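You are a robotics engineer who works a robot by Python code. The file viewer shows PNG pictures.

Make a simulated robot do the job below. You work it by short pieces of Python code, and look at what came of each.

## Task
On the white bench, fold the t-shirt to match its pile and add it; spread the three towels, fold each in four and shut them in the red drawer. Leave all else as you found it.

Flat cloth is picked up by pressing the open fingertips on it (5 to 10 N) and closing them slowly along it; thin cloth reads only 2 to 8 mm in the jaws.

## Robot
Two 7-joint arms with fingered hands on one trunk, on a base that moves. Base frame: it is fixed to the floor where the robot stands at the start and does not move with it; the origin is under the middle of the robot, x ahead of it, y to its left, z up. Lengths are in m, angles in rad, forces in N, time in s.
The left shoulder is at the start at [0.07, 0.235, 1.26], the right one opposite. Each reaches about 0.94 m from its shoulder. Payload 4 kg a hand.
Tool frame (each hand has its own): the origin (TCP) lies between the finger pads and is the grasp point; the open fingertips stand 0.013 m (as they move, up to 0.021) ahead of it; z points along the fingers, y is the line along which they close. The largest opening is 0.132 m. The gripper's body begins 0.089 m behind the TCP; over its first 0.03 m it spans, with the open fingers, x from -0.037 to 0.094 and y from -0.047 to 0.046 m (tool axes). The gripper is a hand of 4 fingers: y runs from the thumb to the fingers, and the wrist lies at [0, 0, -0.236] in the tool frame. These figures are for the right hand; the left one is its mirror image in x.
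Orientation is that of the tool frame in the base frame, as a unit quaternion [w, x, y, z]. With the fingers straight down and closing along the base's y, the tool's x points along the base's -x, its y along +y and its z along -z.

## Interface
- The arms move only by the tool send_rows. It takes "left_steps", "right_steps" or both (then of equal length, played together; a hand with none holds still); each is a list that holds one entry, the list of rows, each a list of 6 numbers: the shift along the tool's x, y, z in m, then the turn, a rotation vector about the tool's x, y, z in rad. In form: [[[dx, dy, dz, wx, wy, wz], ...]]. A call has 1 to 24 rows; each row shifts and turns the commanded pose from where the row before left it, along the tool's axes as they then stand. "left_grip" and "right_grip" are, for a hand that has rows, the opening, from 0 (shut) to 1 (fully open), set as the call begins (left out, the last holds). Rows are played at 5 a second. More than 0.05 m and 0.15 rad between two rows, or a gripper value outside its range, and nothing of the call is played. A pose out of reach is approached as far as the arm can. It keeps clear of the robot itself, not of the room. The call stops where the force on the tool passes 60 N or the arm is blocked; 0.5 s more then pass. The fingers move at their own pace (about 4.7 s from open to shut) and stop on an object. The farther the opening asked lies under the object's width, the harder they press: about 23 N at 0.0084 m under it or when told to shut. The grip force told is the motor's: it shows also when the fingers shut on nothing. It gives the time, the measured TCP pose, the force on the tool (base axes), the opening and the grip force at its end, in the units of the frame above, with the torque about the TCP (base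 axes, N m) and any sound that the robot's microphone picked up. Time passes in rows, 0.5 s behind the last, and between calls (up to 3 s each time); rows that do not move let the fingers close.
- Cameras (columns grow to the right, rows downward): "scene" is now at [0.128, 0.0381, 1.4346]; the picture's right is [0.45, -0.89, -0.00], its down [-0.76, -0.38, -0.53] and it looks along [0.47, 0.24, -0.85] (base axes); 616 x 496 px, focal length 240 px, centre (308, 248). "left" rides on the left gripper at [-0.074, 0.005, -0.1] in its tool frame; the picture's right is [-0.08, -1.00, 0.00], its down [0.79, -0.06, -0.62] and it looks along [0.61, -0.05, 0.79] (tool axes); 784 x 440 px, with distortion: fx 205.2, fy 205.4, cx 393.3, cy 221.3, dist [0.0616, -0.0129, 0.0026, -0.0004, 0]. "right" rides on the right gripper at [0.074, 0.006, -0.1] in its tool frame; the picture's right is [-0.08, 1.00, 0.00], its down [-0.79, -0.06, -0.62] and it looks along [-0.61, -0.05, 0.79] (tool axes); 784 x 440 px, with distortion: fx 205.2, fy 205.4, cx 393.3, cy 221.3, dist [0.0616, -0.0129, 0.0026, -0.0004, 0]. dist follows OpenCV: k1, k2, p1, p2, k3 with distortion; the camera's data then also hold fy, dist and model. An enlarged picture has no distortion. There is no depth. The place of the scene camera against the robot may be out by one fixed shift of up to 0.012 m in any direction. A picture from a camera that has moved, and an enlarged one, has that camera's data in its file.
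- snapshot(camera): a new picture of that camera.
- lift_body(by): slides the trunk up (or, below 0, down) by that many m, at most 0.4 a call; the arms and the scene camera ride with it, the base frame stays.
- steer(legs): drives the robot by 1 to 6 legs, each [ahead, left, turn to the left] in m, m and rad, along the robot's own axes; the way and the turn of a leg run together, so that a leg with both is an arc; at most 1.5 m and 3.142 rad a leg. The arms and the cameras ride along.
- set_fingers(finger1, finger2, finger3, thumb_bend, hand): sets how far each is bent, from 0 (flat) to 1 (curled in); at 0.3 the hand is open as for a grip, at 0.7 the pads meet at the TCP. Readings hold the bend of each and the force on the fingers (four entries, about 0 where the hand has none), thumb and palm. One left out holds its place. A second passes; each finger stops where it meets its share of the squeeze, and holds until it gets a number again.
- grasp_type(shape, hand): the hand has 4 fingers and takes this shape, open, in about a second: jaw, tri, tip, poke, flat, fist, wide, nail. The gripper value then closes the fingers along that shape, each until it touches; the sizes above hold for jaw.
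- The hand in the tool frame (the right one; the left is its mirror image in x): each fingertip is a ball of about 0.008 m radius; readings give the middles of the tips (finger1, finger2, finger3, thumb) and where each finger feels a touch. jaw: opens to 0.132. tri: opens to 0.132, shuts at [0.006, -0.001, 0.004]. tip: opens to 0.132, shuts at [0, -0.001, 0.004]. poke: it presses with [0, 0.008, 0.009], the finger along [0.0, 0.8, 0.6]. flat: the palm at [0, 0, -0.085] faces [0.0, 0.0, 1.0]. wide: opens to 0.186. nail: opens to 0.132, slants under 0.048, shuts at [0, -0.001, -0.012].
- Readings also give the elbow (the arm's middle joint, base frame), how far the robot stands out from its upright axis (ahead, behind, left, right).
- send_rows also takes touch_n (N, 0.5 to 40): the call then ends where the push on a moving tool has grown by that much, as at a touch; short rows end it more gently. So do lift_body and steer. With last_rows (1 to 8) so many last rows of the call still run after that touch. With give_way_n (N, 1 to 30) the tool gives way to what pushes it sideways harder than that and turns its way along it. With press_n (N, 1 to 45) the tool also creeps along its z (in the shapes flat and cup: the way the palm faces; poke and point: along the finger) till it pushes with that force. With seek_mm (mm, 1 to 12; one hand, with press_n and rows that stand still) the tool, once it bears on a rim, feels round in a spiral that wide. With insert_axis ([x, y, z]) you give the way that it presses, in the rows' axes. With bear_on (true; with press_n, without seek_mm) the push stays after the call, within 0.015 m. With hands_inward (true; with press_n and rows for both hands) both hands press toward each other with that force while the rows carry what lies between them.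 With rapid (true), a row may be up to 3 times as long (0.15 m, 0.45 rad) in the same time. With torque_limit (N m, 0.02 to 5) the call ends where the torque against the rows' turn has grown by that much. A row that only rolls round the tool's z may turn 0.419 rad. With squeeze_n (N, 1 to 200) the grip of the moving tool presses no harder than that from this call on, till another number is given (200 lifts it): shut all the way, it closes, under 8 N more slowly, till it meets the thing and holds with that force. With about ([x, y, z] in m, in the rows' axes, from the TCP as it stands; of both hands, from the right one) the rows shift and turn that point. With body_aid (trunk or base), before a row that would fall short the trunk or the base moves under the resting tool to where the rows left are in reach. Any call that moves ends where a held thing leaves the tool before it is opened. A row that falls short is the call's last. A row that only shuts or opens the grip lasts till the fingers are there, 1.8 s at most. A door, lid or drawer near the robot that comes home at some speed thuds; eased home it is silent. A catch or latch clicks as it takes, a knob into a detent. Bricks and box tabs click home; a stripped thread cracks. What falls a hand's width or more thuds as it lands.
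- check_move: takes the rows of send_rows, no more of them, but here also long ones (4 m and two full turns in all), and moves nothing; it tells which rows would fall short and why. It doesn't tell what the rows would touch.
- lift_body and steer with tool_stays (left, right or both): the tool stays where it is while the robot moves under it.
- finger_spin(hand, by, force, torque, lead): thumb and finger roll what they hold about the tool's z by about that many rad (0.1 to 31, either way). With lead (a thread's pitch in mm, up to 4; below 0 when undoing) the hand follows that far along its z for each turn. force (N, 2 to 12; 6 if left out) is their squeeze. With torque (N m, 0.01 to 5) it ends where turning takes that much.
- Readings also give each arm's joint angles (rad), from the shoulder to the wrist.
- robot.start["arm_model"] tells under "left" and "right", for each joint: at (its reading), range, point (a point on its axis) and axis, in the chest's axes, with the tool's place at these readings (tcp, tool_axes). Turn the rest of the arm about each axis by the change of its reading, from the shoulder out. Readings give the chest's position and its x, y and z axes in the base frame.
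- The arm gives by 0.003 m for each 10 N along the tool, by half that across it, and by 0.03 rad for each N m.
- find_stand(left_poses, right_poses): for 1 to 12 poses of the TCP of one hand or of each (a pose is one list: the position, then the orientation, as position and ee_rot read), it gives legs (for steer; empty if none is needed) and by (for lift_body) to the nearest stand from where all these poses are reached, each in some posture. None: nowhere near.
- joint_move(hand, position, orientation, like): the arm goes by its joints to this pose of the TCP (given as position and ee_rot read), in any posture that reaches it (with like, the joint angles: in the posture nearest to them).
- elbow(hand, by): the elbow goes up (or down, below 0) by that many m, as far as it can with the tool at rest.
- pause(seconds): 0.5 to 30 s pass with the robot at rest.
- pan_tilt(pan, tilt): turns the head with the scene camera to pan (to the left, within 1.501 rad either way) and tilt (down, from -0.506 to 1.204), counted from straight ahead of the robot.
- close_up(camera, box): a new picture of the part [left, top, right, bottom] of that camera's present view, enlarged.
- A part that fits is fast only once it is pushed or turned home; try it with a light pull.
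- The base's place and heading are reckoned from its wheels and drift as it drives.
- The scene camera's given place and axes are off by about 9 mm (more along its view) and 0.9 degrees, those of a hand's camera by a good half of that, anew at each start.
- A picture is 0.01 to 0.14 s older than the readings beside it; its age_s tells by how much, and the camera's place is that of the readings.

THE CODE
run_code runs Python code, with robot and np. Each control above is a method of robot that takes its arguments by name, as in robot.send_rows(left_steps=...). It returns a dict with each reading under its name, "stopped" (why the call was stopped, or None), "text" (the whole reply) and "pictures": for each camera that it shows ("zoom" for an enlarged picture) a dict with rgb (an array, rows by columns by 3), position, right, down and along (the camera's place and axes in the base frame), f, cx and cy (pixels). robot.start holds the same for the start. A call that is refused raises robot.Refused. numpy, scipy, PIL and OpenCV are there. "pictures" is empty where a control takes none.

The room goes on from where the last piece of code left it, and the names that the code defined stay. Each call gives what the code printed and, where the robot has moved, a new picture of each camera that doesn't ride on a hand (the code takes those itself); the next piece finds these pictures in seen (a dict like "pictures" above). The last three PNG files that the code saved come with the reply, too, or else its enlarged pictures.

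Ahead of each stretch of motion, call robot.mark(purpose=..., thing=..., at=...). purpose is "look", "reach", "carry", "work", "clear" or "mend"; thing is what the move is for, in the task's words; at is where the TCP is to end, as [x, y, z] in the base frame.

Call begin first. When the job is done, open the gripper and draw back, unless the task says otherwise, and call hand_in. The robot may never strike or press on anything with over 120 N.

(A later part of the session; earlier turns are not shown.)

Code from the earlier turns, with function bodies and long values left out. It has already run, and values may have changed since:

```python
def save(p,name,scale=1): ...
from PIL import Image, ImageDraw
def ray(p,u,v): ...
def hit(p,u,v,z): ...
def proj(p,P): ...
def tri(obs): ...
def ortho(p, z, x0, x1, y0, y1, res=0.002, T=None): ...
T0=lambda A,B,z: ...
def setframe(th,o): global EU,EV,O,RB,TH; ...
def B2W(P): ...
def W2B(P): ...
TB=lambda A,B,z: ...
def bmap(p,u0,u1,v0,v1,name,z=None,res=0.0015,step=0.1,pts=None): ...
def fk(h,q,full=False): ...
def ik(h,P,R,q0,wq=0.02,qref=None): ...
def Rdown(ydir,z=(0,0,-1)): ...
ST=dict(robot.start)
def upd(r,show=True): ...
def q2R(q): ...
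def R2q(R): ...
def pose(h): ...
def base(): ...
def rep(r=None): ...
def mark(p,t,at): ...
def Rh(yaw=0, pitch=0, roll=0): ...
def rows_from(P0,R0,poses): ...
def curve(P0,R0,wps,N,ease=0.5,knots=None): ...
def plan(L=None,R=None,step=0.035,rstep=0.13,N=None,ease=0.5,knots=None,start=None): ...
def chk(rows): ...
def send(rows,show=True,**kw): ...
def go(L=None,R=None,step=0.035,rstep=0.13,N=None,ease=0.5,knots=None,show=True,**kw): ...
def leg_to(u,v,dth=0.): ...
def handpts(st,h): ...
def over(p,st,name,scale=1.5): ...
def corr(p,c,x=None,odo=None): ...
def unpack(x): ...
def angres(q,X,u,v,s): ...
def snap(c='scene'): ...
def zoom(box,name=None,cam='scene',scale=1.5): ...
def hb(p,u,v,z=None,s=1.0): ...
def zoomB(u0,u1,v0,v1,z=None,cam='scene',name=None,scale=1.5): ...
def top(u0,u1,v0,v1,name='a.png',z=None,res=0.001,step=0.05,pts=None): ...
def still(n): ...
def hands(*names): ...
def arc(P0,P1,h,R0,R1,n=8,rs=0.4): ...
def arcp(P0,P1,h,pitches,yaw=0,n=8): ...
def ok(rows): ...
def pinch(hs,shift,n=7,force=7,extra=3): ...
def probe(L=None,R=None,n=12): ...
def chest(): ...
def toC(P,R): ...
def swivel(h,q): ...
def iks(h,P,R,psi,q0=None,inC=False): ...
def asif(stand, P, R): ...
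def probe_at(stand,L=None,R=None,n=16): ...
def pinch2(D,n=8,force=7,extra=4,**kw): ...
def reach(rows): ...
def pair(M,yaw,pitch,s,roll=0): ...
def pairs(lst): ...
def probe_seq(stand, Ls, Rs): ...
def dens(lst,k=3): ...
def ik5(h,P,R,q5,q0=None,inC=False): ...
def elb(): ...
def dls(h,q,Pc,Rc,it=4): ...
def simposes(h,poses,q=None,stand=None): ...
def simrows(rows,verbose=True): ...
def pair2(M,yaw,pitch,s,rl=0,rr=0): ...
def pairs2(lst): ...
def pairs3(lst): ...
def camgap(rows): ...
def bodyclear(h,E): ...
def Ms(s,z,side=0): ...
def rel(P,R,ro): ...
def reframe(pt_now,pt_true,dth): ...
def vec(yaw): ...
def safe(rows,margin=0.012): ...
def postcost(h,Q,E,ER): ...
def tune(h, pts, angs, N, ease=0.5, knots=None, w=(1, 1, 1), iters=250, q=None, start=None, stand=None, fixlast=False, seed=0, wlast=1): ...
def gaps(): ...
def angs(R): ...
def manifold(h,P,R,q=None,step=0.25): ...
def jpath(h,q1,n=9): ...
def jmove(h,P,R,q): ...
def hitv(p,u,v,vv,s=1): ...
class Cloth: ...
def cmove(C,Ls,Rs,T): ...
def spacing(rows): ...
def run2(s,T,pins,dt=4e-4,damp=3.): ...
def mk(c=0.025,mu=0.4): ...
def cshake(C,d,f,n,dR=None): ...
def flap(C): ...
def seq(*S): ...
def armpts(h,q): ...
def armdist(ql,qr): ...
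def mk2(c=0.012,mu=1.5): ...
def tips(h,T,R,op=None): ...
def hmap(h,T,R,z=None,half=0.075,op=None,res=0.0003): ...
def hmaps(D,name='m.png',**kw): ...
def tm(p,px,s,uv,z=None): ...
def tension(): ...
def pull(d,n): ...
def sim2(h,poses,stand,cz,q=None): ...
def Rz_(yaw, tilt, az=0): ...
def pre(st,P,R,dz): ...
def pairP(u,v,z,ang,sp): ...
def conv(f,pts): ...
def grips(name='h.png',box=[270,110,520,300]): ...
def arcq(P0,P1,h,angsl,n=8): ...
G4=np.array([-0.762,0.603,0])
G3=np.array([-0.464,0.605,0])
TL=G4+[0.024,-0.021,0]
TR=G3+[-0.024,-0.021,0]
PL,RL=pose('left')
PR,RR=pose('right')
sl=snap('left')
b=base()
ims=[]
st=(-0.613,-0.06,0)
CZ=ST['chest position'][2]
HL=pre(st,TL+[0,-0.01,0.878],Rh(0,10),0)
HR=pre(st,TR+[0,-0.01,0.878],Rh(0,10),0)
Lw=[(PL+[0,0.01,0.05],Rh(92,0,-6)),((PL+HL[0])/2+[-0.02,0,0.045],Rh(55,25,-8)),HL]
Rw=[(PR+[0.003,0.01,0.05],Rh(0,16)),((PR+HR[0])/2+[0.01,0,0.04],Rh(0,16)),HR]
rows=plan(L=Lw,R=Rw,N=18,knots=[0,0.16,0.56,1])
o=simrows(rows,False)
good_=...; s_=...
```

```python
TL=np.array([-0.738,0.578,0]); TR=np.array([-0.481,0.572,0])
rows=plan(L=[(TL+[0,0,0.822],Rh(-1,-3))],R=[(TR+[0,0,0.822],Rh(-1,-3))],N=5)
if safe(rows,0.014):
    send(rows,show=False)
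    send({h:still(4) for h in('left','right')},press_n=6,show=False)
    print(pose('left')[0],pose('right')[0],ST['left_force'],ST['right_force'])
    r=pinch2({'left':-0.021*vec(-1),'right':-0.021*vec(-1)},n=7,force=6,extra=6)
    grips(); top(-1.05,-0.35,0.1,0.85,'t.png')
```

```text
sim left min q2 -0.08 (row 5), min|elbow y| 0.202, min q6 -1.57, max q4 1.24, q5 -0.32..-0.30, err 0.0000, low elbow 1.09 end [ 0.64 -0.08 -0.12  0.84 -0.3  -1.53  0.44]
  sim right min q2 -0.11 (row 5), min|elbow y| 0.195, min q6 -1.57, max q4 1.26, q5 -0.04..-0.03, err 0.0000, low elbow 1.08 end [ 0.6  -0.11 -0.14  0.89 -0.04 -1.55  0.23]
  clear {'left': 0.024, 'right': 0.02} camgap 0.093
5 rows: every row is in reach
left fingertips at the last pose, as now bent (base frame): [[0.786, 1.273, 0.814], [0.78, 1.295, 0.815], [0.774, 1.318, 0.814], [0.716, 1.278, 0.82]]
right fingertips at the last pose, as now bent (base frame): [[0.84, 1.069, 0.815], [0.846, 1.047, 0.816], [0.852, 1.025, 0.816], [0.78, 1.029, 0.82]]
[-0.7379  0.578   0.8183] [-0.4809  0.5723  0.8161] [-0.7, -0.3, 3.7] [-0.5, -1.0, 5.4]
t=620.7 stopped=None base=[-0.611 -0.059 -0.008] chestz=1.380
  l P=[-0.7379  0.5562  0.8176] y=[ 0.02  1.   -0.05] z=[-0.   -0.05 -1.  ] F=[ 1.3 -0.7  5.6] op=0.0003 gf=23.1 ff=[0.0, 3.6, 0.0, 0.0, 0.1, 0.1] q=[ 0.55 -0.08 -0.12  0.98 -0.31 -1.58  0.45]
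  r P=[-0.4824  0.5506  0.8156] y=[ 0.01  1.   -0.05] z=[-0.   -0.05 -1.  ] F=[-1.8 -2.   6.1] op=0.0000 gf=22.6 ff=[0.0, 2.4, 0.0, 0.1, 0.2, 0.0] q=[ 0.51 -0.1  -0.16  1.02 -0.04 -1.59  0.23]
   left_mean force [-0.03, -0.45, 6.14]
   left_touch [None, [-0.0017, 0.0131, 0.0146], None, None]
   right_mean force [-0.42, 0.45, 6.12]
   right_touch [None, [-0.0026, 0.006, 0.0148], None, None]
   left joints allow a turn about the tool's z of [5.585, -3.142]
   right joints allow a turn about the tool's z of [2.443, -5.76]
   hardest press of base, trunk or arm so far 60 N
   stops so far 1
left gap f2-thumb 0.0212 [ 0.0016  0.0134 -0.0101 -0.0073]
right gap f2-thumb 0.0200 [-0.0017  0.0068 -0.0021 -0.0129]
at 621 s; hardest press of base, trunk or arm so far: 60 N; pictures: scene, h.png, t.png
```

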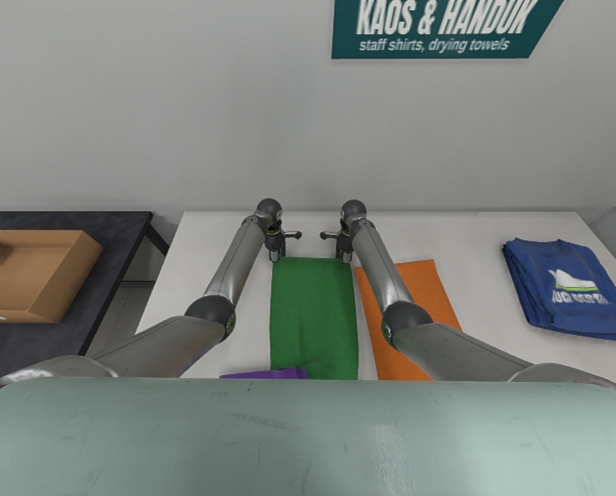

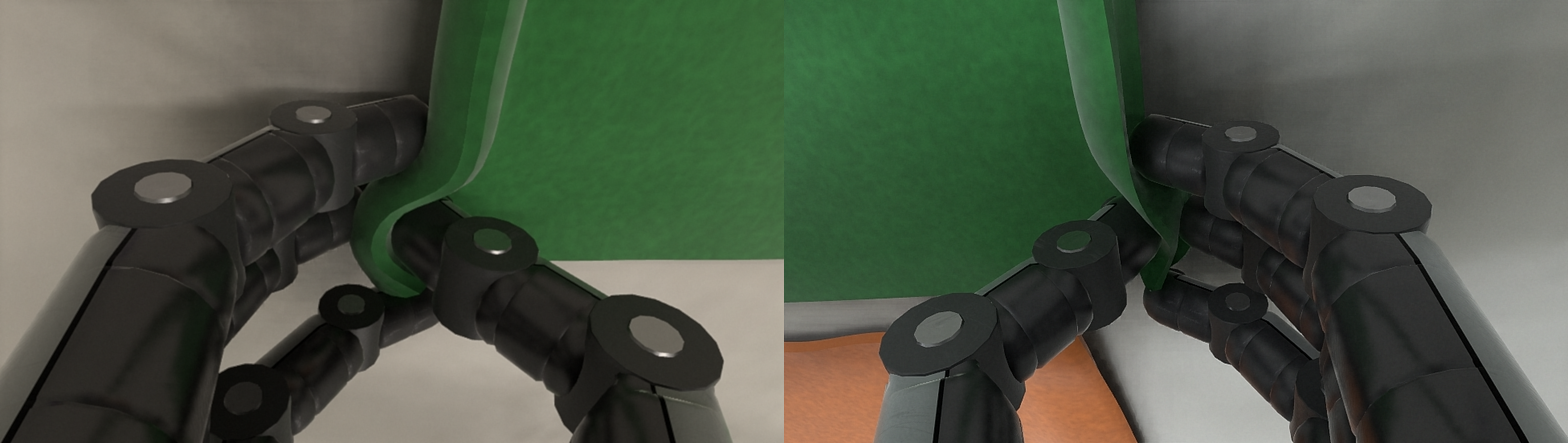

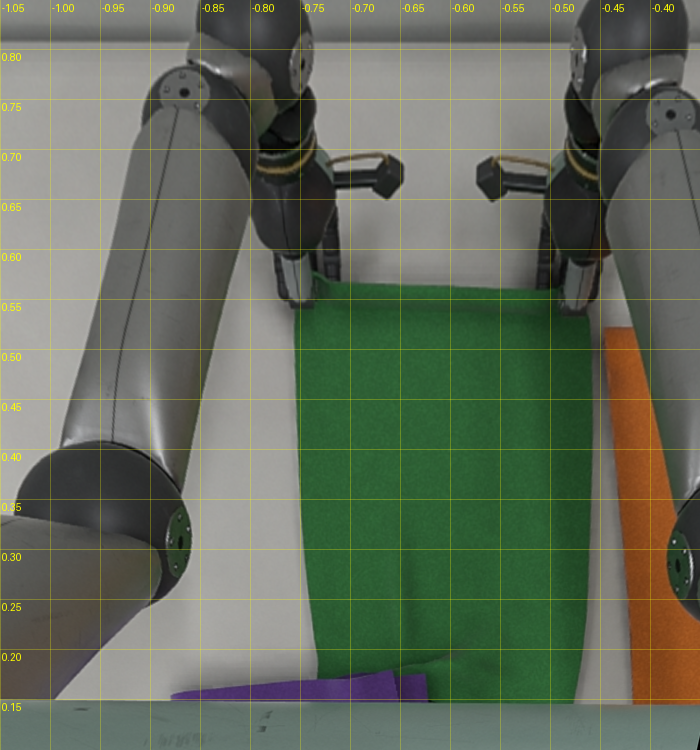

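```python
PL,RL=pose('left');PR,RR=pose('right')
def up(P): return [(np.array([P[0],P[1]-0.018,0.855]),Rh(-1,4)),(np.array([P[0],P[1]-0.05,0.895]),Rh(-1,11)),(np.array([P[0],P[1]-0.088,0.918]),Rh(-1,18))]
rows=plan(L=up(PL),R=up(PR),N=8,knots=[0,0.33,0.68,1],ease=0.4)
if safe(rows):
    mark('work','green towel',[-0.485,0.185,0.835])
    r=send(rows,show=False); gaps(); print(tension())
    if not r['stopped']: r=upd(robot.steer(legs=[leg_to(-0.613,-0.272,0)]),False)
    rep(r)
    top(-1.05,-0.35,-0.05,0.65,'t.png'); hands()
```

```text
sim left min q2 -0.08 (row 1), min|elbow y| 0.203, min q6 -1.69, max q4 1.89, q5 -0.37..-0.32, err 0.0000, low elbow 1.04 end [ 0.08  0.01 -0.22  1.89 -0.37 -1.66  0.58]
  sim right min q2 -0.09 (row 1), min|elbow y| 0.199, min q6 -1.69, max q4 1.91, q5 -0.04..-0.00, err 0.0000, low elbow 1.04 end [ 0.08  0.09 -0.36  1.91 -0.   -1.66  0.38]
  clear {'left': 0.021, 'right': 0.019} camgap 0.096
8 rows: every row is in reach
left fingertips at the last pose, as now bent (base frame): [[0.651, 1.235, 0.913], [0.658, 1.261, 0.915], [0.629, 1.277, 0.912], [0.637, 1.255, 0.913]]
right fingertips at the last pose, as now bent (base frame): [[0.701, 1.031, 0.912], [0.717, 1.011, 0.912], [0.712, 0.986, 0.913], [0.698, 1.006, 0.909]]
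left gap 0.0228 [ 0.0016  0.0151 -0.0105 -0.0066]
right gap 0.0195 [-0.0025  0.0081 -0.0069 -0.0109]
(2.9, 0.2551)
t=625.2 stopped=None base=[-0.615 -0.276 -0.007] chestz=1.380
  l P=[-0.7403  0.2492  0.9169] y=[0.02 0.95 0.32] z=[ 0.01  0.32 -0.95] F=[ 3.1 -0.9  1.3] op=0.0000 gf=23.4 ff=[0.0, 0.0, 0.0, 0.1, 0.1, 0.0] q=[ 0.07  0.02 -0.23  1.91 -0.35 -1.66  0.57]
  r P=[-0.485   0.244   0.9159] y=[0.02 0.95 0.31] z=[ 0.    0.31 -0.95] F=[-2.3 -0.1  0.2] op=0.0000 gf=23.1 ff=[0.0, 0.0, 0.0, 0.0, 0.0, 0.0] q=[ 0.07  0.1  -0.36  1.92  0.   -1.66  0.38]
   hardest press of base, trunk or arm so far 60 N
   stops so far 1
at 625 s; hardest press of base, trunk or arm so far: 60 N; pictures: scene, t.png, h.png
```

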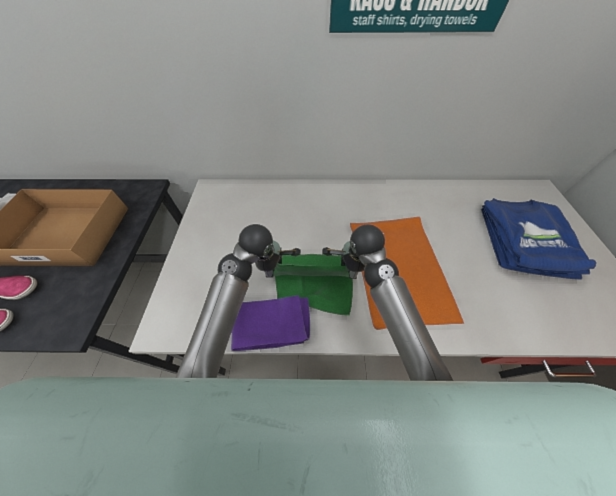

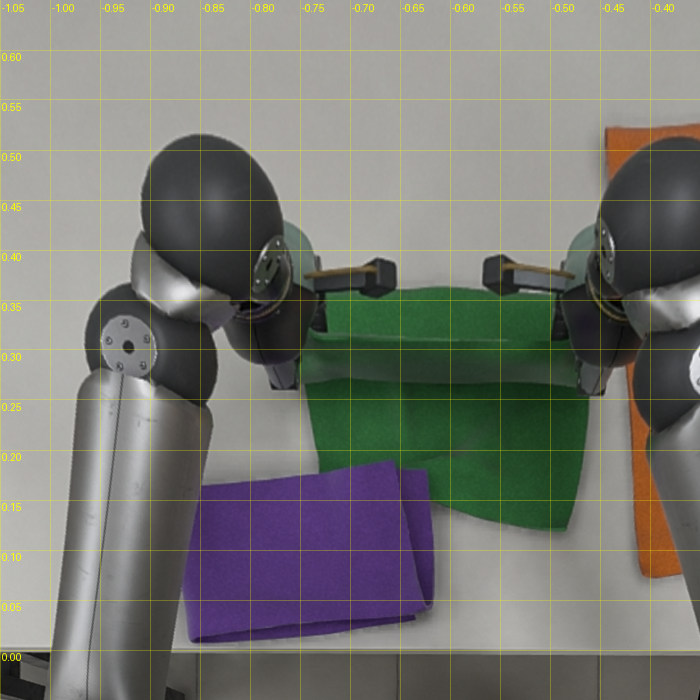

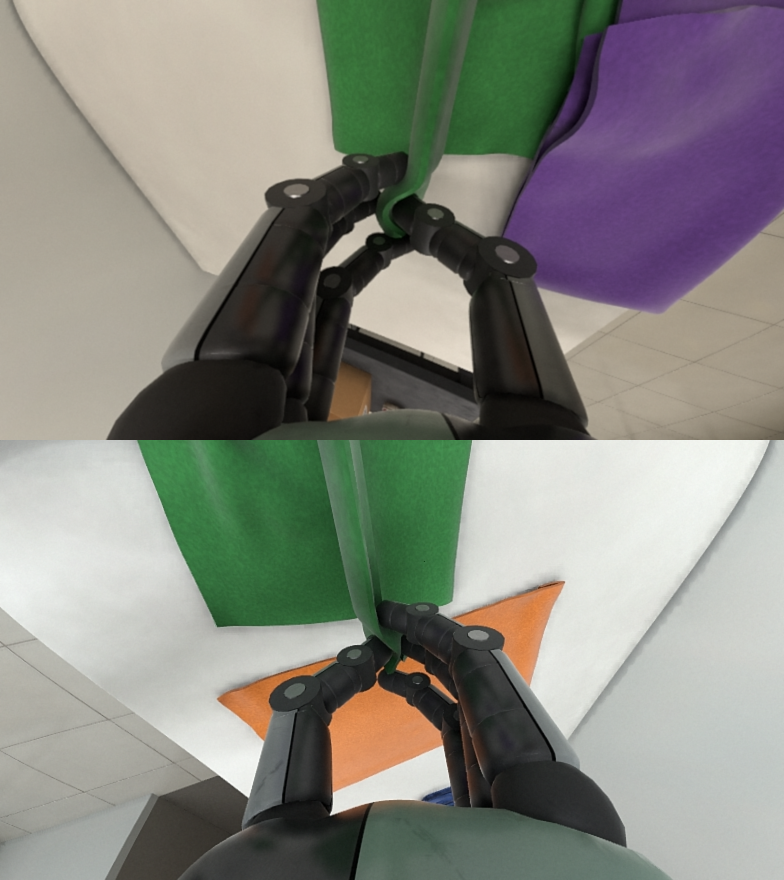

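```python
PL,RL=pose('left');PR,RR=pose('right')
EL=np.array([-0.743,0.202,0.840]); ER_=np.array([-0.489,0.180,0.835])
Lw=[(PL*0.45+EL*0.55+[0,-0.008,0.006],Rh(-3,22)),(EL,Rh(-4,24))]
Rw=[(PR*0.45+ER_*0.55+[0,-0.01,0.006],Rh(-3,22)),(ER_,Rh(-4,24))]
rows=plan(L=Lw,R=Rw,N=8,knots=[0,0.5,1],ease=0.5); print(spacing(rows))
if safe(rows):
    send(rows); print(tension())
    top(-1.05,-0.35,-0.05,0.65,'t.png'); grips(box=[220,60,560,300])
```

```text
[0.255 0.255 0.255 0.255 0.255 0.255 0.255 0.255]
  sim left min q2 0.04 (row 1), min|elbow y| 0.241, min q6 -1.63, max q4 1.95, q5 -0.35..-0.26, err 0.0000, low elbow 1.03 end [-0.06  0.32 -0.47  1.9  -0.26 -1.32  0.75]
  sim right min q2 0.12 (row 1), min|elbow y| 0.266, min q6 -1.64, max q4 1.98, q5 0.01..0.14, err 0.0000, low elbow 1.04 end [-0.03  0.39 -0.69  1.93  0.14 -1.36  0.69]
  clear {'left': 0.039, 'right': 0.039} camgap 0.095
8 rows: every row is in reach
left fingertips at the last pose, as now bent (base frame): [[0.394, 1.166, 0.837], [0.403, 1.191, 0.84], [0.373, 1.208, 0.836], [0.381, 1.187, 0.838]]
right fingertips at the last pose, as now bent (base frame): [[0.429, 0.961, 0.831], [0.446, 0.941, 0.833], [0.434, 0.915, 0.832], [0.427, 0.937, 0.828]]
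t=627.4 stopped=None base=[-0.615 -0.275 -0.007] chestz=1.380
  l P=[-0.743   0.2023  0.8406] y=[0.06 0.91 0.41] z=[ 0.02  0.41 -0.91] F=[ 2.  -0.3  1.5] op=0.0000 gf=23.0 ff=[0.0, 0.0, 0.0, 0.0, 0.0, 0.1] q=[-0.05  0.33 -0.49  1.91 -0.23 -1.33  0.76]
  r P=[-0.4893  0.1799  0.8346] y=[0.06 0.91 0.41] z=[ 0.02  0.4  -0.91] F=[-1.9 -0.4  0.6] op=0.0000 gf=23.2 ff=[0.0, 0.1, 0.0, 0.1, 0.0, 0.1] q=[-0.04  0.39 -0.68  1.94  0.15 -1.36  0.68]
   left joints allow a turn about the tool's z of [5.934, -2.443]
   right joints allow a turn about the tool's z of [2.443, -6.283]
   hardest press of base, trunk or arm so far 60 N
   stops so far 1
(2.0, 0.2547)
at 628 s; hardest press of base, trunk or arm so far: 60 N; pictures: scene, t.png, h.png
```

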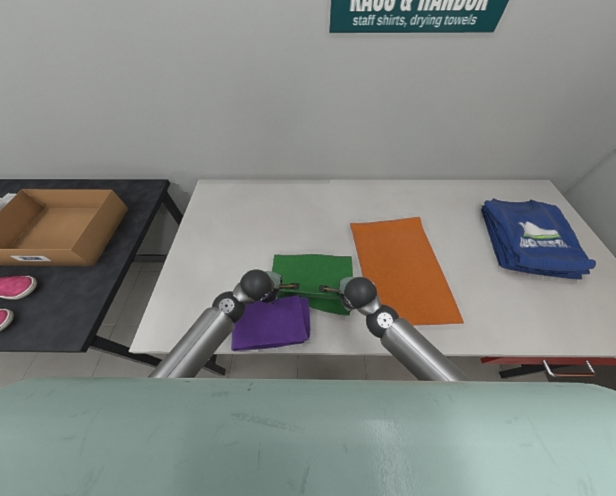

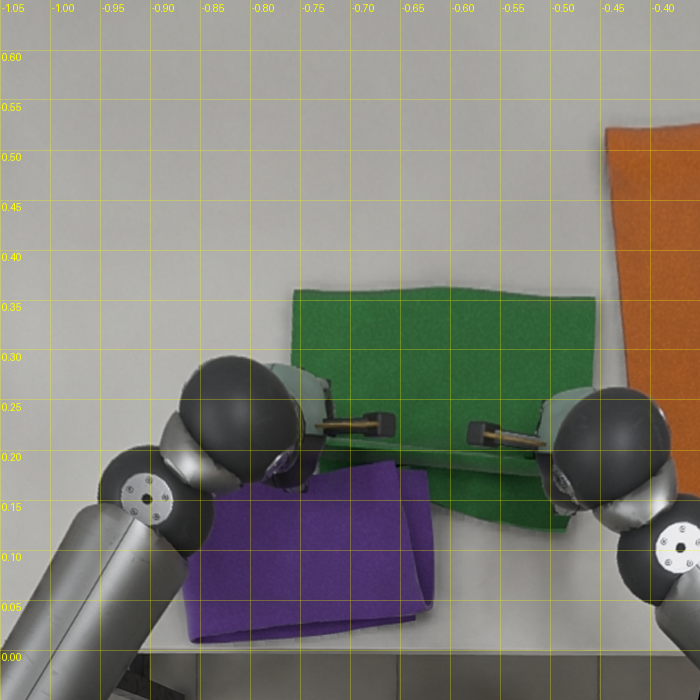

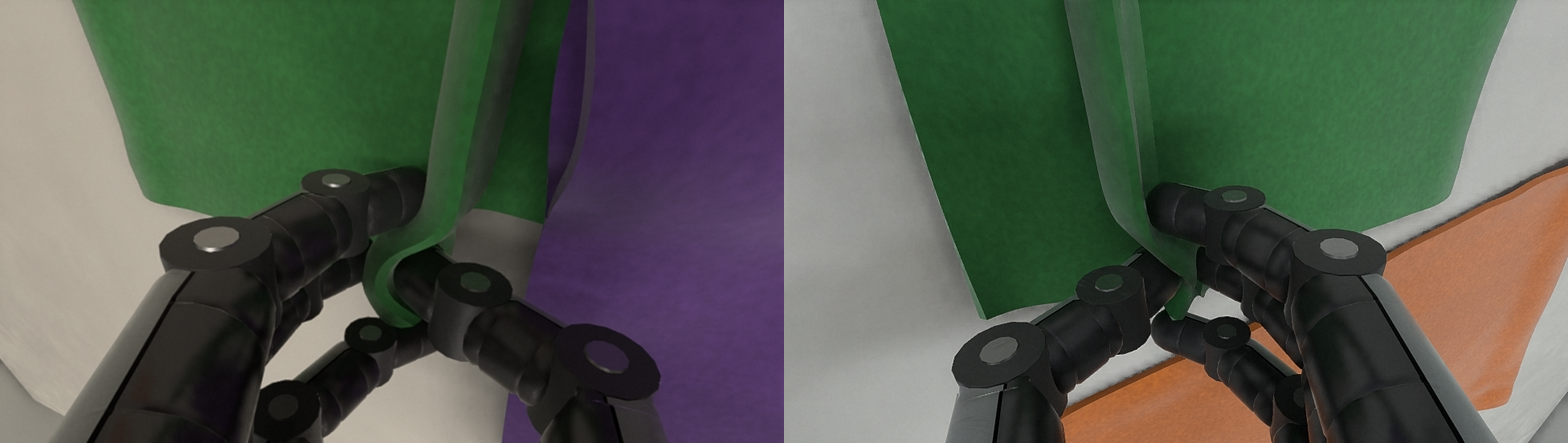

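```python
PL,RL=pose('left');PR,RR=pose('right')
Lw=[(PL+[0,-0.012,0.016],Rh(-4,6)),(PL+[0,-0.045,0.019],Rh(-4,-5)),(PL+[-0.008,-0.05,0.05],Rh(0,2)),(np.array([-0.785,0.21,0.915]),Rh(40,10,-8)),(np.array([-0.81,0.255,0.90]),Rh(88,3,-6))]
Rw=[(PR+[0,-0.015,0.003],Rh(-4,10)),(PR+[0,-0.060,0.004],Rh(-4,-3)),(PR+[0.008,-0.066,0.04],Rh(-3,5)),(np.array([-0.46,0.118,0.90]),Rh(0,14)),(np.array([-0.445,0.12,0.905]),Rh(3,15))]
rows=plan(L=Lw,R=Rw,N=24,knots=[0,0.21,0.37,0.47,0.72,1],ease=0.1); print(len(rows['left']))
if safe(rows,0.008):
    mark('clear','green towel',Rw[-1][0])
    send(rows,left_grip=0.38,right_grip=0.38)
    top(-1.05,-0.05,-0.05,0.65,'t.png'); hands()
```

```text
24
  sim left min q2 -0.15 (row 9), min|elbow y| 0.181, min q6 -1.93, max q4 2.01, q5 -0.44..0.09, err 0.0000, low elbow 1.03 end [ 0.18  0.06 -0.19  1.75  0.09 -1.82  1.64]
  sim right min q2 0.01 (row 9), min|elbow y| 0.229, min q6 -1.82, max q4 2.23, q5 -0.07..0.09, err 0.0000, low elbow 1.03 end [-0.29  0.12 -0.24  2.23 -0.07 -1.67  0.28]
  clear {'left': 0.009, 'right': 0.036} camgap 0.095
24 rows: every row is in reach
left fingertips at the last pose, as now bent (base frame): [[0.441, 1.273, 0.898], [0.416, 1.282, 0.893], [0.399, 1.252, 0.896], [0.42, 1.261, 0.899]]
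right fingertips at the last pose, as now bent (base frame): [[0.38, 0.901, 0.902], [0.4, 0.883, 0.901], [0.391, 0.856, 0.904], [0.38, 0.876, 0.901]]
t=632.9 stopped=None base=[-0.615 -0.275 -0.007] chestz=1.380
  l P=[-0.8097  0.2555  0.8988] y=[-1.    0.04  0.05] z=[-0.04  0.1  -0.99] F=[ 0.4 -0.8  1.2] op=0.0512 gf=0.0 ff=[0.1, 0.1, 0.0, 0.1, 0.0, 0.0] q=[ 0.17  0.06 -0.2   1.76  0.11 -1.82  1.62]
  r P=[-0.4458  0.12    0.9058] y=[-0.05  0.97  0.26] z=[-0.01  0.26 -0.97] F=[ 0.4 -0.2  0.2] op=0.0506 gf=0.1 ff=[0.1, 0.1, 0.0, 0.0, 0.0, 0.0] q=[-0.29  0.14 -0.26  2.24 -0.03 -1.67  0.27]
   left joints allow a turn about the tool's z of [2.443, -2.094]
   right joints allow a turn about the tool's z of [3.142, -2.618]
   hardest press of base, trunk or arm so far 60 N
   stops so far 1
at 633 s; hardest press of base, trunk or arm so far: 60 N; pictures: scene, t.png, h.png
```

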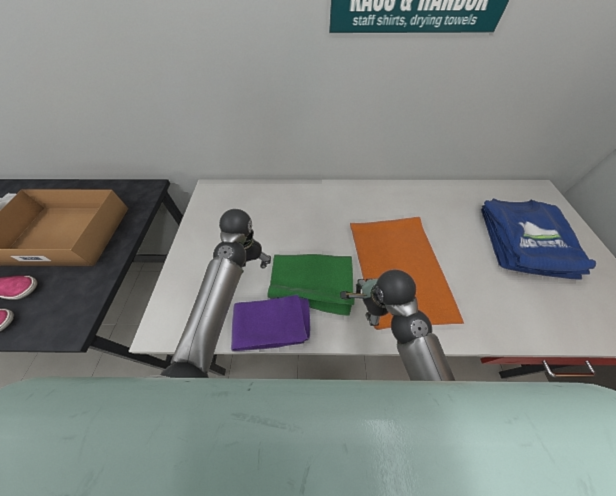

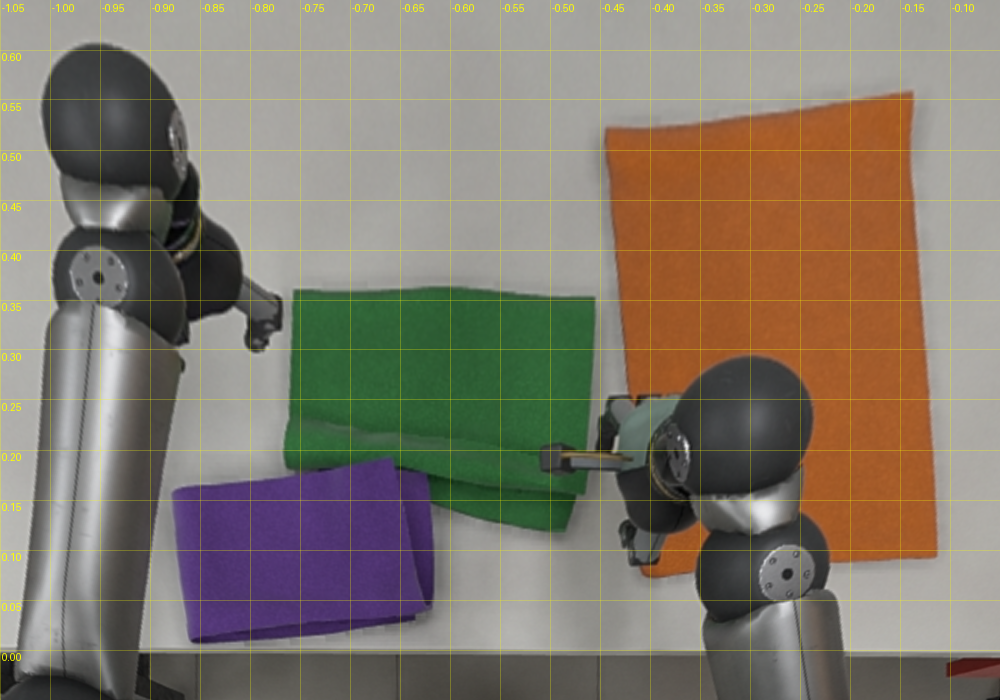

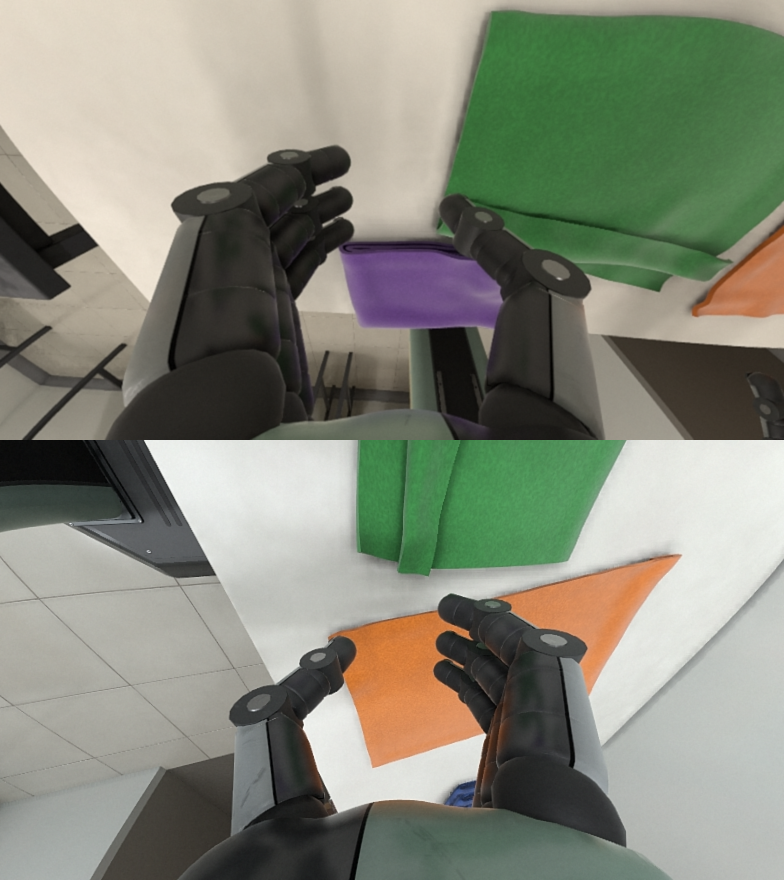

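```python
a=zoom([420,150,760,330],name='g1.png',cam='left',scale=1.5)
b=zoom([330,0,520,160],name='g2.png',cam='right',scale=1.5)
c=zoomB(-0.8,-0.42,0.08,0.38,name='g3.png',scale=1.5)
```

```text
at 633 s; hardest press of base, trunk or arm so far: 60 N; pictures: g1.png, g2.png, g3.png
```

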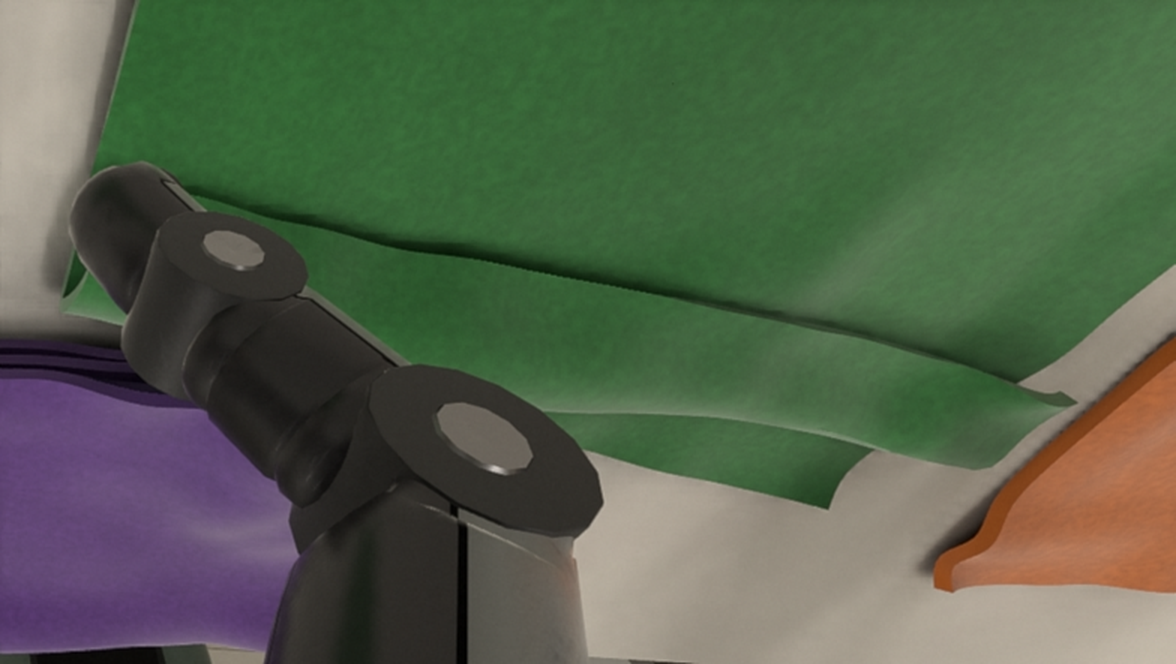

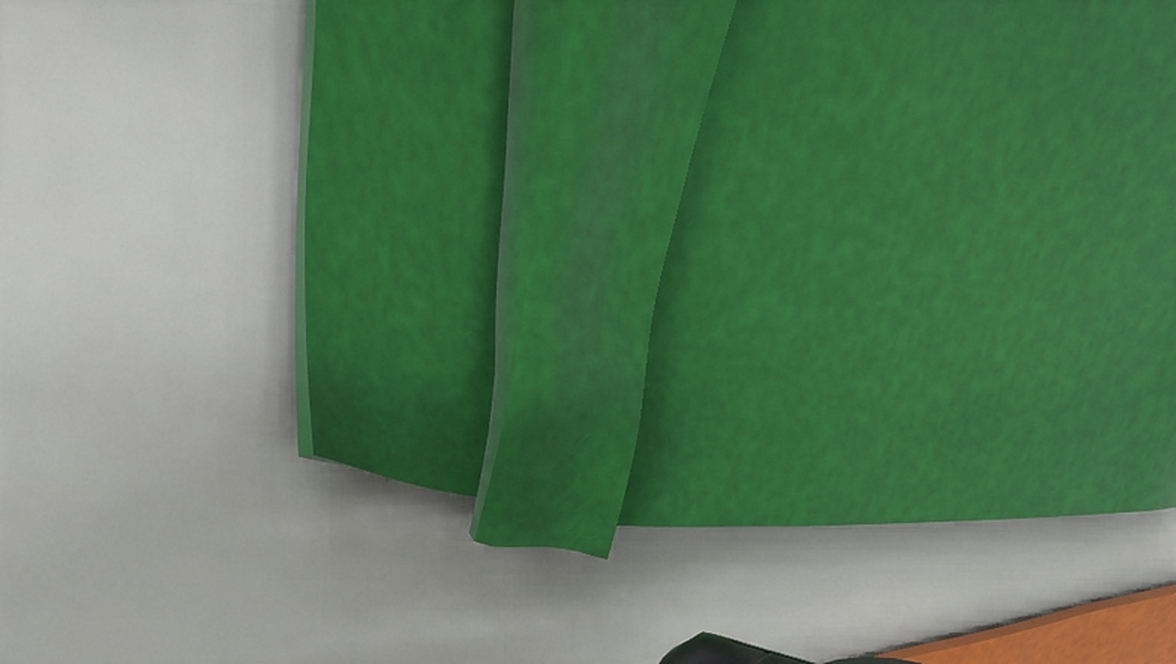

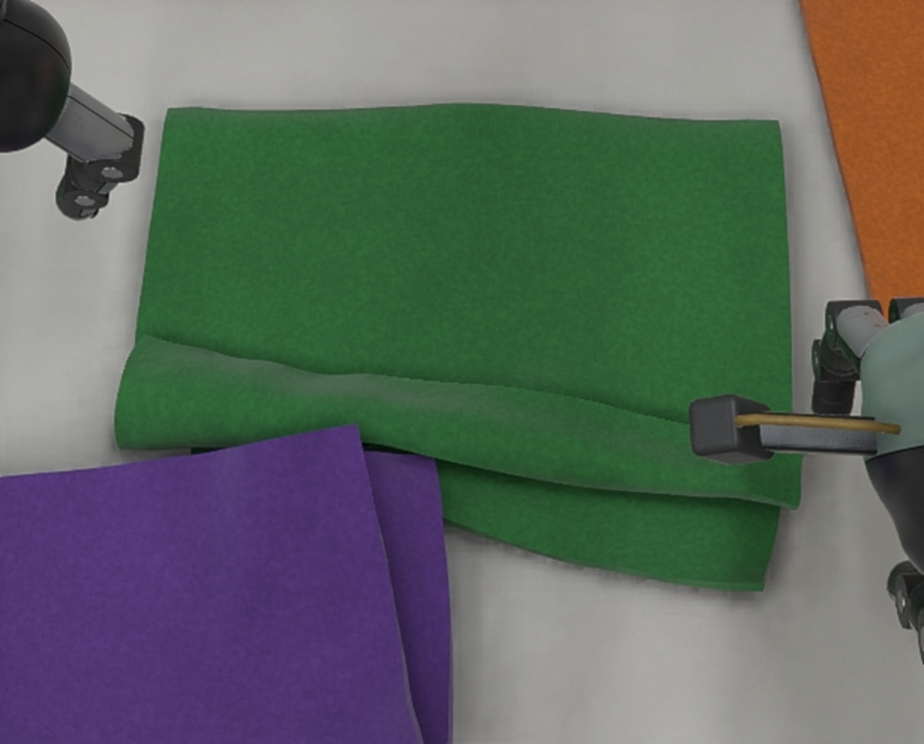

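```python
a=zoom([420,190,480,250],name='g1.png',cam='left',scale=1.3)
b=zoom([690,235,750,295],name='g2.png',cam='left',scale=1.3)
c=zoom([385,100,450,150],name='g3.png',cam='right',scale=1.3)
```

```text
at 633 s; hardest press of base, trunk or arm so far: 60 N; pictures: g1.png, g2.png, g3.png
```

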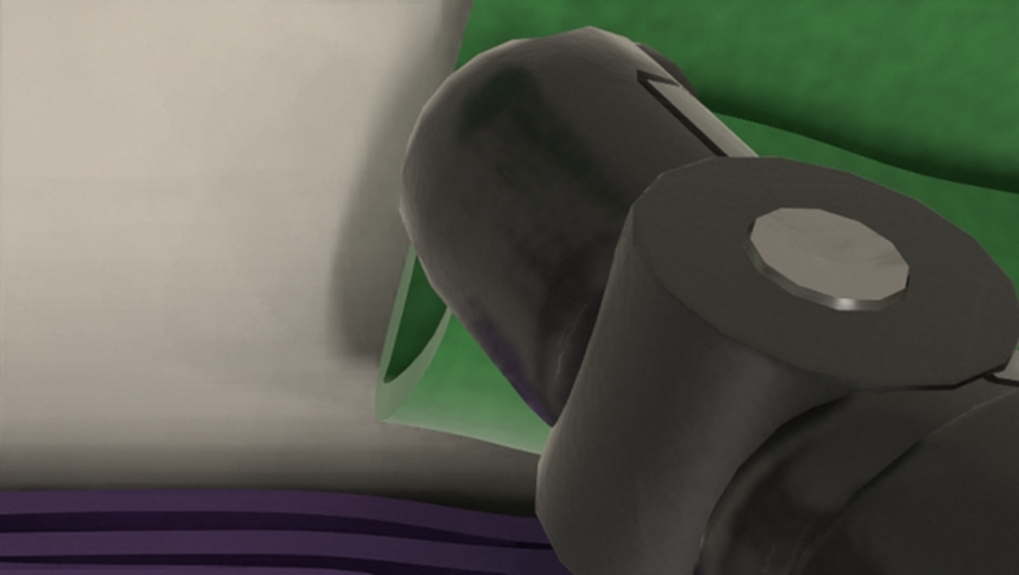

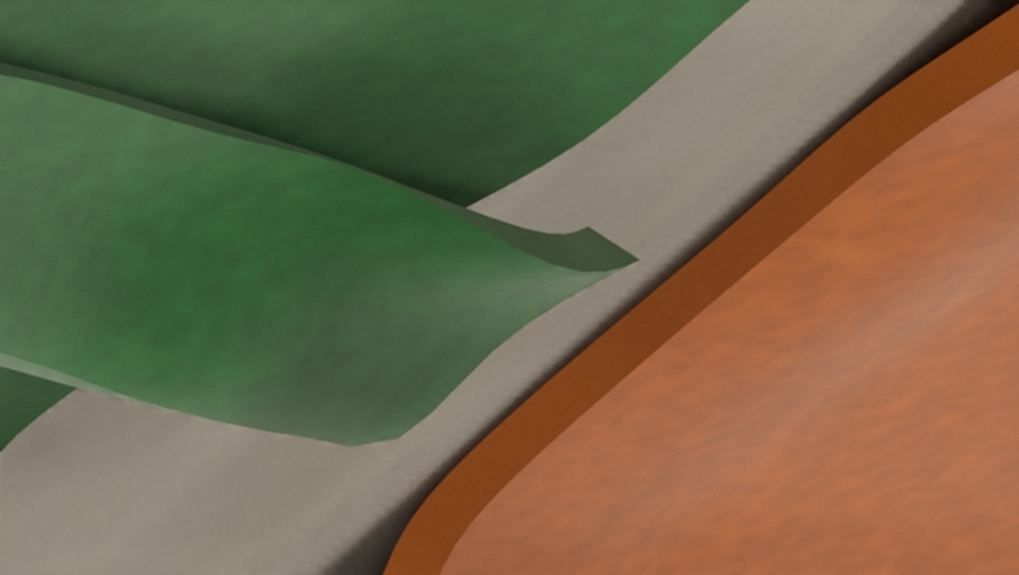

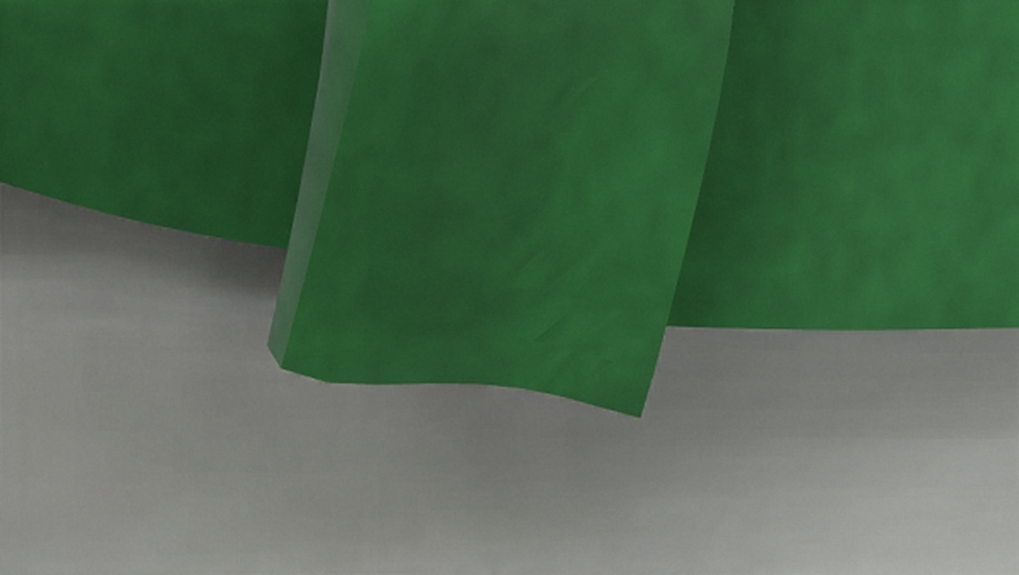

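```python
mark('mend','green towel',[-0.61,0.255,0.86])
r=upd(robot.steer(legs=[leg_to(-0.30,-0.29,0.03)]),False)
rows=plan(L=[(np.array([-0.608,0.262,0.862]),Rh(72,0,0))],N=12)
if not r['stopped'] and safe(rows):
    send(rows,left_grip=1.0)
    print(tips('left',*pose('left')))
    pl=zoom([150,0,640,345],name='h.png',cam='left')
    bmap(pl,-0.8,-0.42,0.08,0.38,'m.png',0.815,0.0005,0.02)
    top(-0.95,-0.05,-0.05,0.65,'t.png')
```

```text
sim left min q2 0.02 (row 7), min|elbow y| 0.243, min q6 -1.81, max q4 1.73, q5 -0.07..0.10, err 0.0000, low elbow 1.05 end [ 0.31  0.04  0.17  1.44 -0.07 -1.76  1.13]
  clear {'left': 0.039} 
12 rows: every row is in reach
left fingertips at the last pose, as now bent (base frame): [[0.505, 1.109, 0.857], [0.482, 1.11, 0.857], [0.459, 1.111, 0.857], [0.479, 1.042, 0.859]]
t=637.7 stopped=None base=[-0.294 -0.289  0.017] chestz=1.380
  l P=[-0.6095  0.2623  0.8616] y=[-0.95  0.31 -0.  ] z=[ 0. -0. -1.] F=[ 0.5 -0.5  1.6] op=0.1318 gf=0.1 ff=[0.1, 0.0, 0.0, 0.0, 0.0, 0.1] q=[ 0.3   0.04  0.16  1.46 -0.05 -1.77  1.12]
  r P=[-0.1304  0.1062  0.9054] y=[-0.07  0.96  0.26] z=[-0.02  0.26 -0.97] F=[ 0.7 -0.1  0.3] op=0.0506 gf=0.1 ff=[0.1, 0.0, 0.0, 0.0, 0.1, 0.0] q=[-0.29  0.14 -0.26  2.24 -0.03 -1.66  0.27]
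   left joints allow a turn about the tool's z of [5.061, -2.967]
   hardest press of base, trunk or arm so far 60 N
   stops so far 1
[[-0.6727  0.3062  0.8557]
 [-0.6819  0.2855  0.8564]
 [-0.6863  0.2634  0.8562]
 [-0.5369  0.239   0.8577]]
at 638 s; hardest press of base, trunk or arm so far: 60 N; pictures: scene, h.png, m.png, t.png
```

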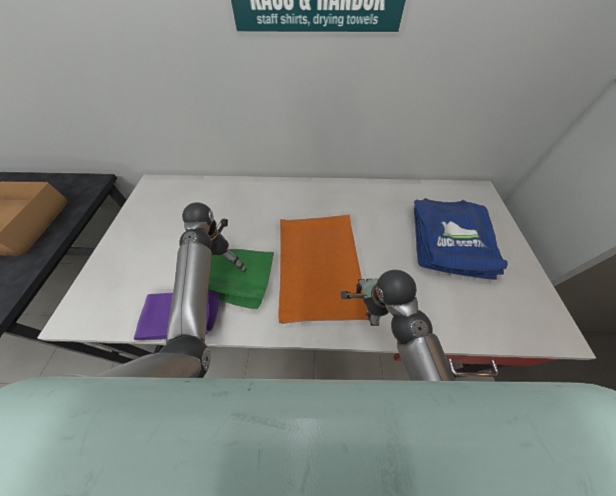

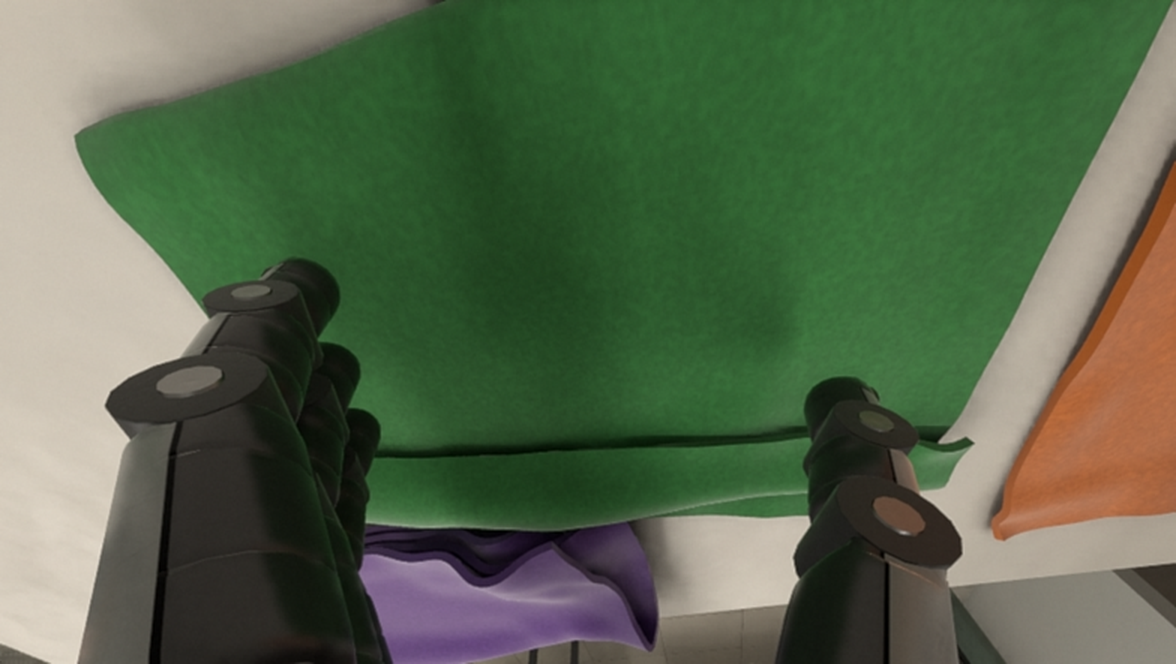

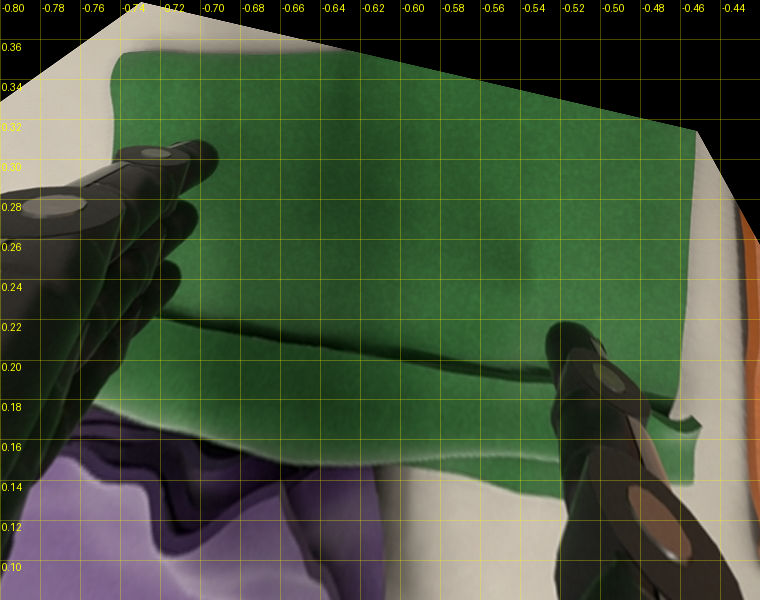

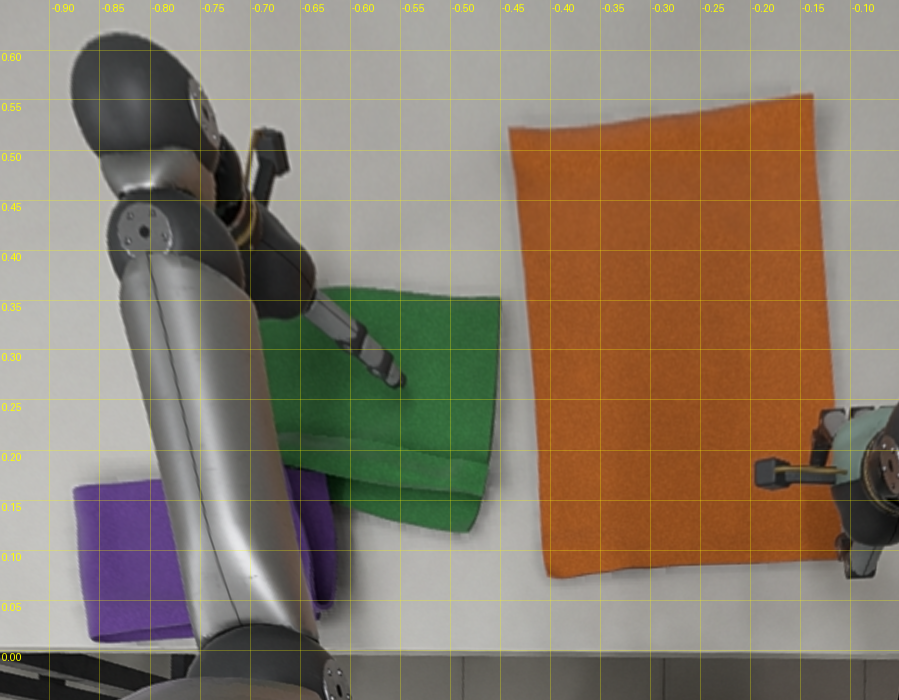

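```python
u0=-0.608
Lw=[(np.array([u0,v_,z_]),Rh(72,p_,0)) for v_,z_,p_ in[(0.250,0.830,0),(0.236,0.8228,0),(0.215,0.8232,0),(0.195,0.832,2),(0.172,0.849,7),(0.150,0.856,10),(0.126,0.859,11),(0.122,0.885,9)]]
Lw.append((np.array([-0.55,0.20,0.905]),Rh(84,5,-6)))
rows=plan(L=Lw,N=24,knots=[0,0.12,0.2,0.29,0.38,0.48,0.57,0.66,0.76,1],ease=0.15)
if safe(rows):
    mark('mend','green towel',Lw[-3][0])
    send(rows)
    pl=zoom([150,0,640,345],name='h.png',cam='left')
    top(-0.95,-0.35,-0.05,0.45,'t.png',res=0.0006)
```

```text
sim left min q2 0.02 (row 7), min|elbow y| 0.248, min q6 -1.86, max q4 2.03, q5 -0.05..0.05, err 0.0000, low elbow 1.03 end [ 0.07  0.09 -0.08  1.88  0.05 -1.84  1.47]
  clear {'left': 0.039} 
24 rows: every row is in reach
left fingertips at the last pose, as now bent (base frame): [[0.447, 1.079, 0.909], [0.424, 1.077, 0.907], [0.402, 1.072, 0.904], [0.45, 0.928, 0.894]]
t=643.1 stopped=None base=[-0.294 -0.289  0.017] chestz=1.381
  l P=[-0.5508  0.1993  0.9049] y=[-0.99  0.11  0.09] z=[-0.08  0.11 -0.99] F=[-0.2 -0.5  1.7] op=0.1318 gf=0.0 ff=[0.1, 0.0, 0.1, 0.0, 0.0, 0.1] q=[ 0.06  0.09 -0.08  1.9   0.04 -1.84  1.48]
  r P=[-0.1302  0.106   0.9055] y=[-0.07  0.96  0.26] z=[-0.02  0.26 -0.97] F=[ 0.6 -0.5  0.4] op=0.0506 gf=0.1 ff=[0.0, 0.0, 0.0, 0.0, 0.1, 0.0] q=[-0.29  0.14 -0.26  2.24 -0.03 -1.66  0.27]
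   left joints allow a turn about the tool's z of [2.618, -2.094]
   hardest press of base, trunk or arm so far 60 N
   stops so far 1
at 643 s; hardest press of base, trunk or arm so far: 60 N; pictures: scene, h.png, t.png
```

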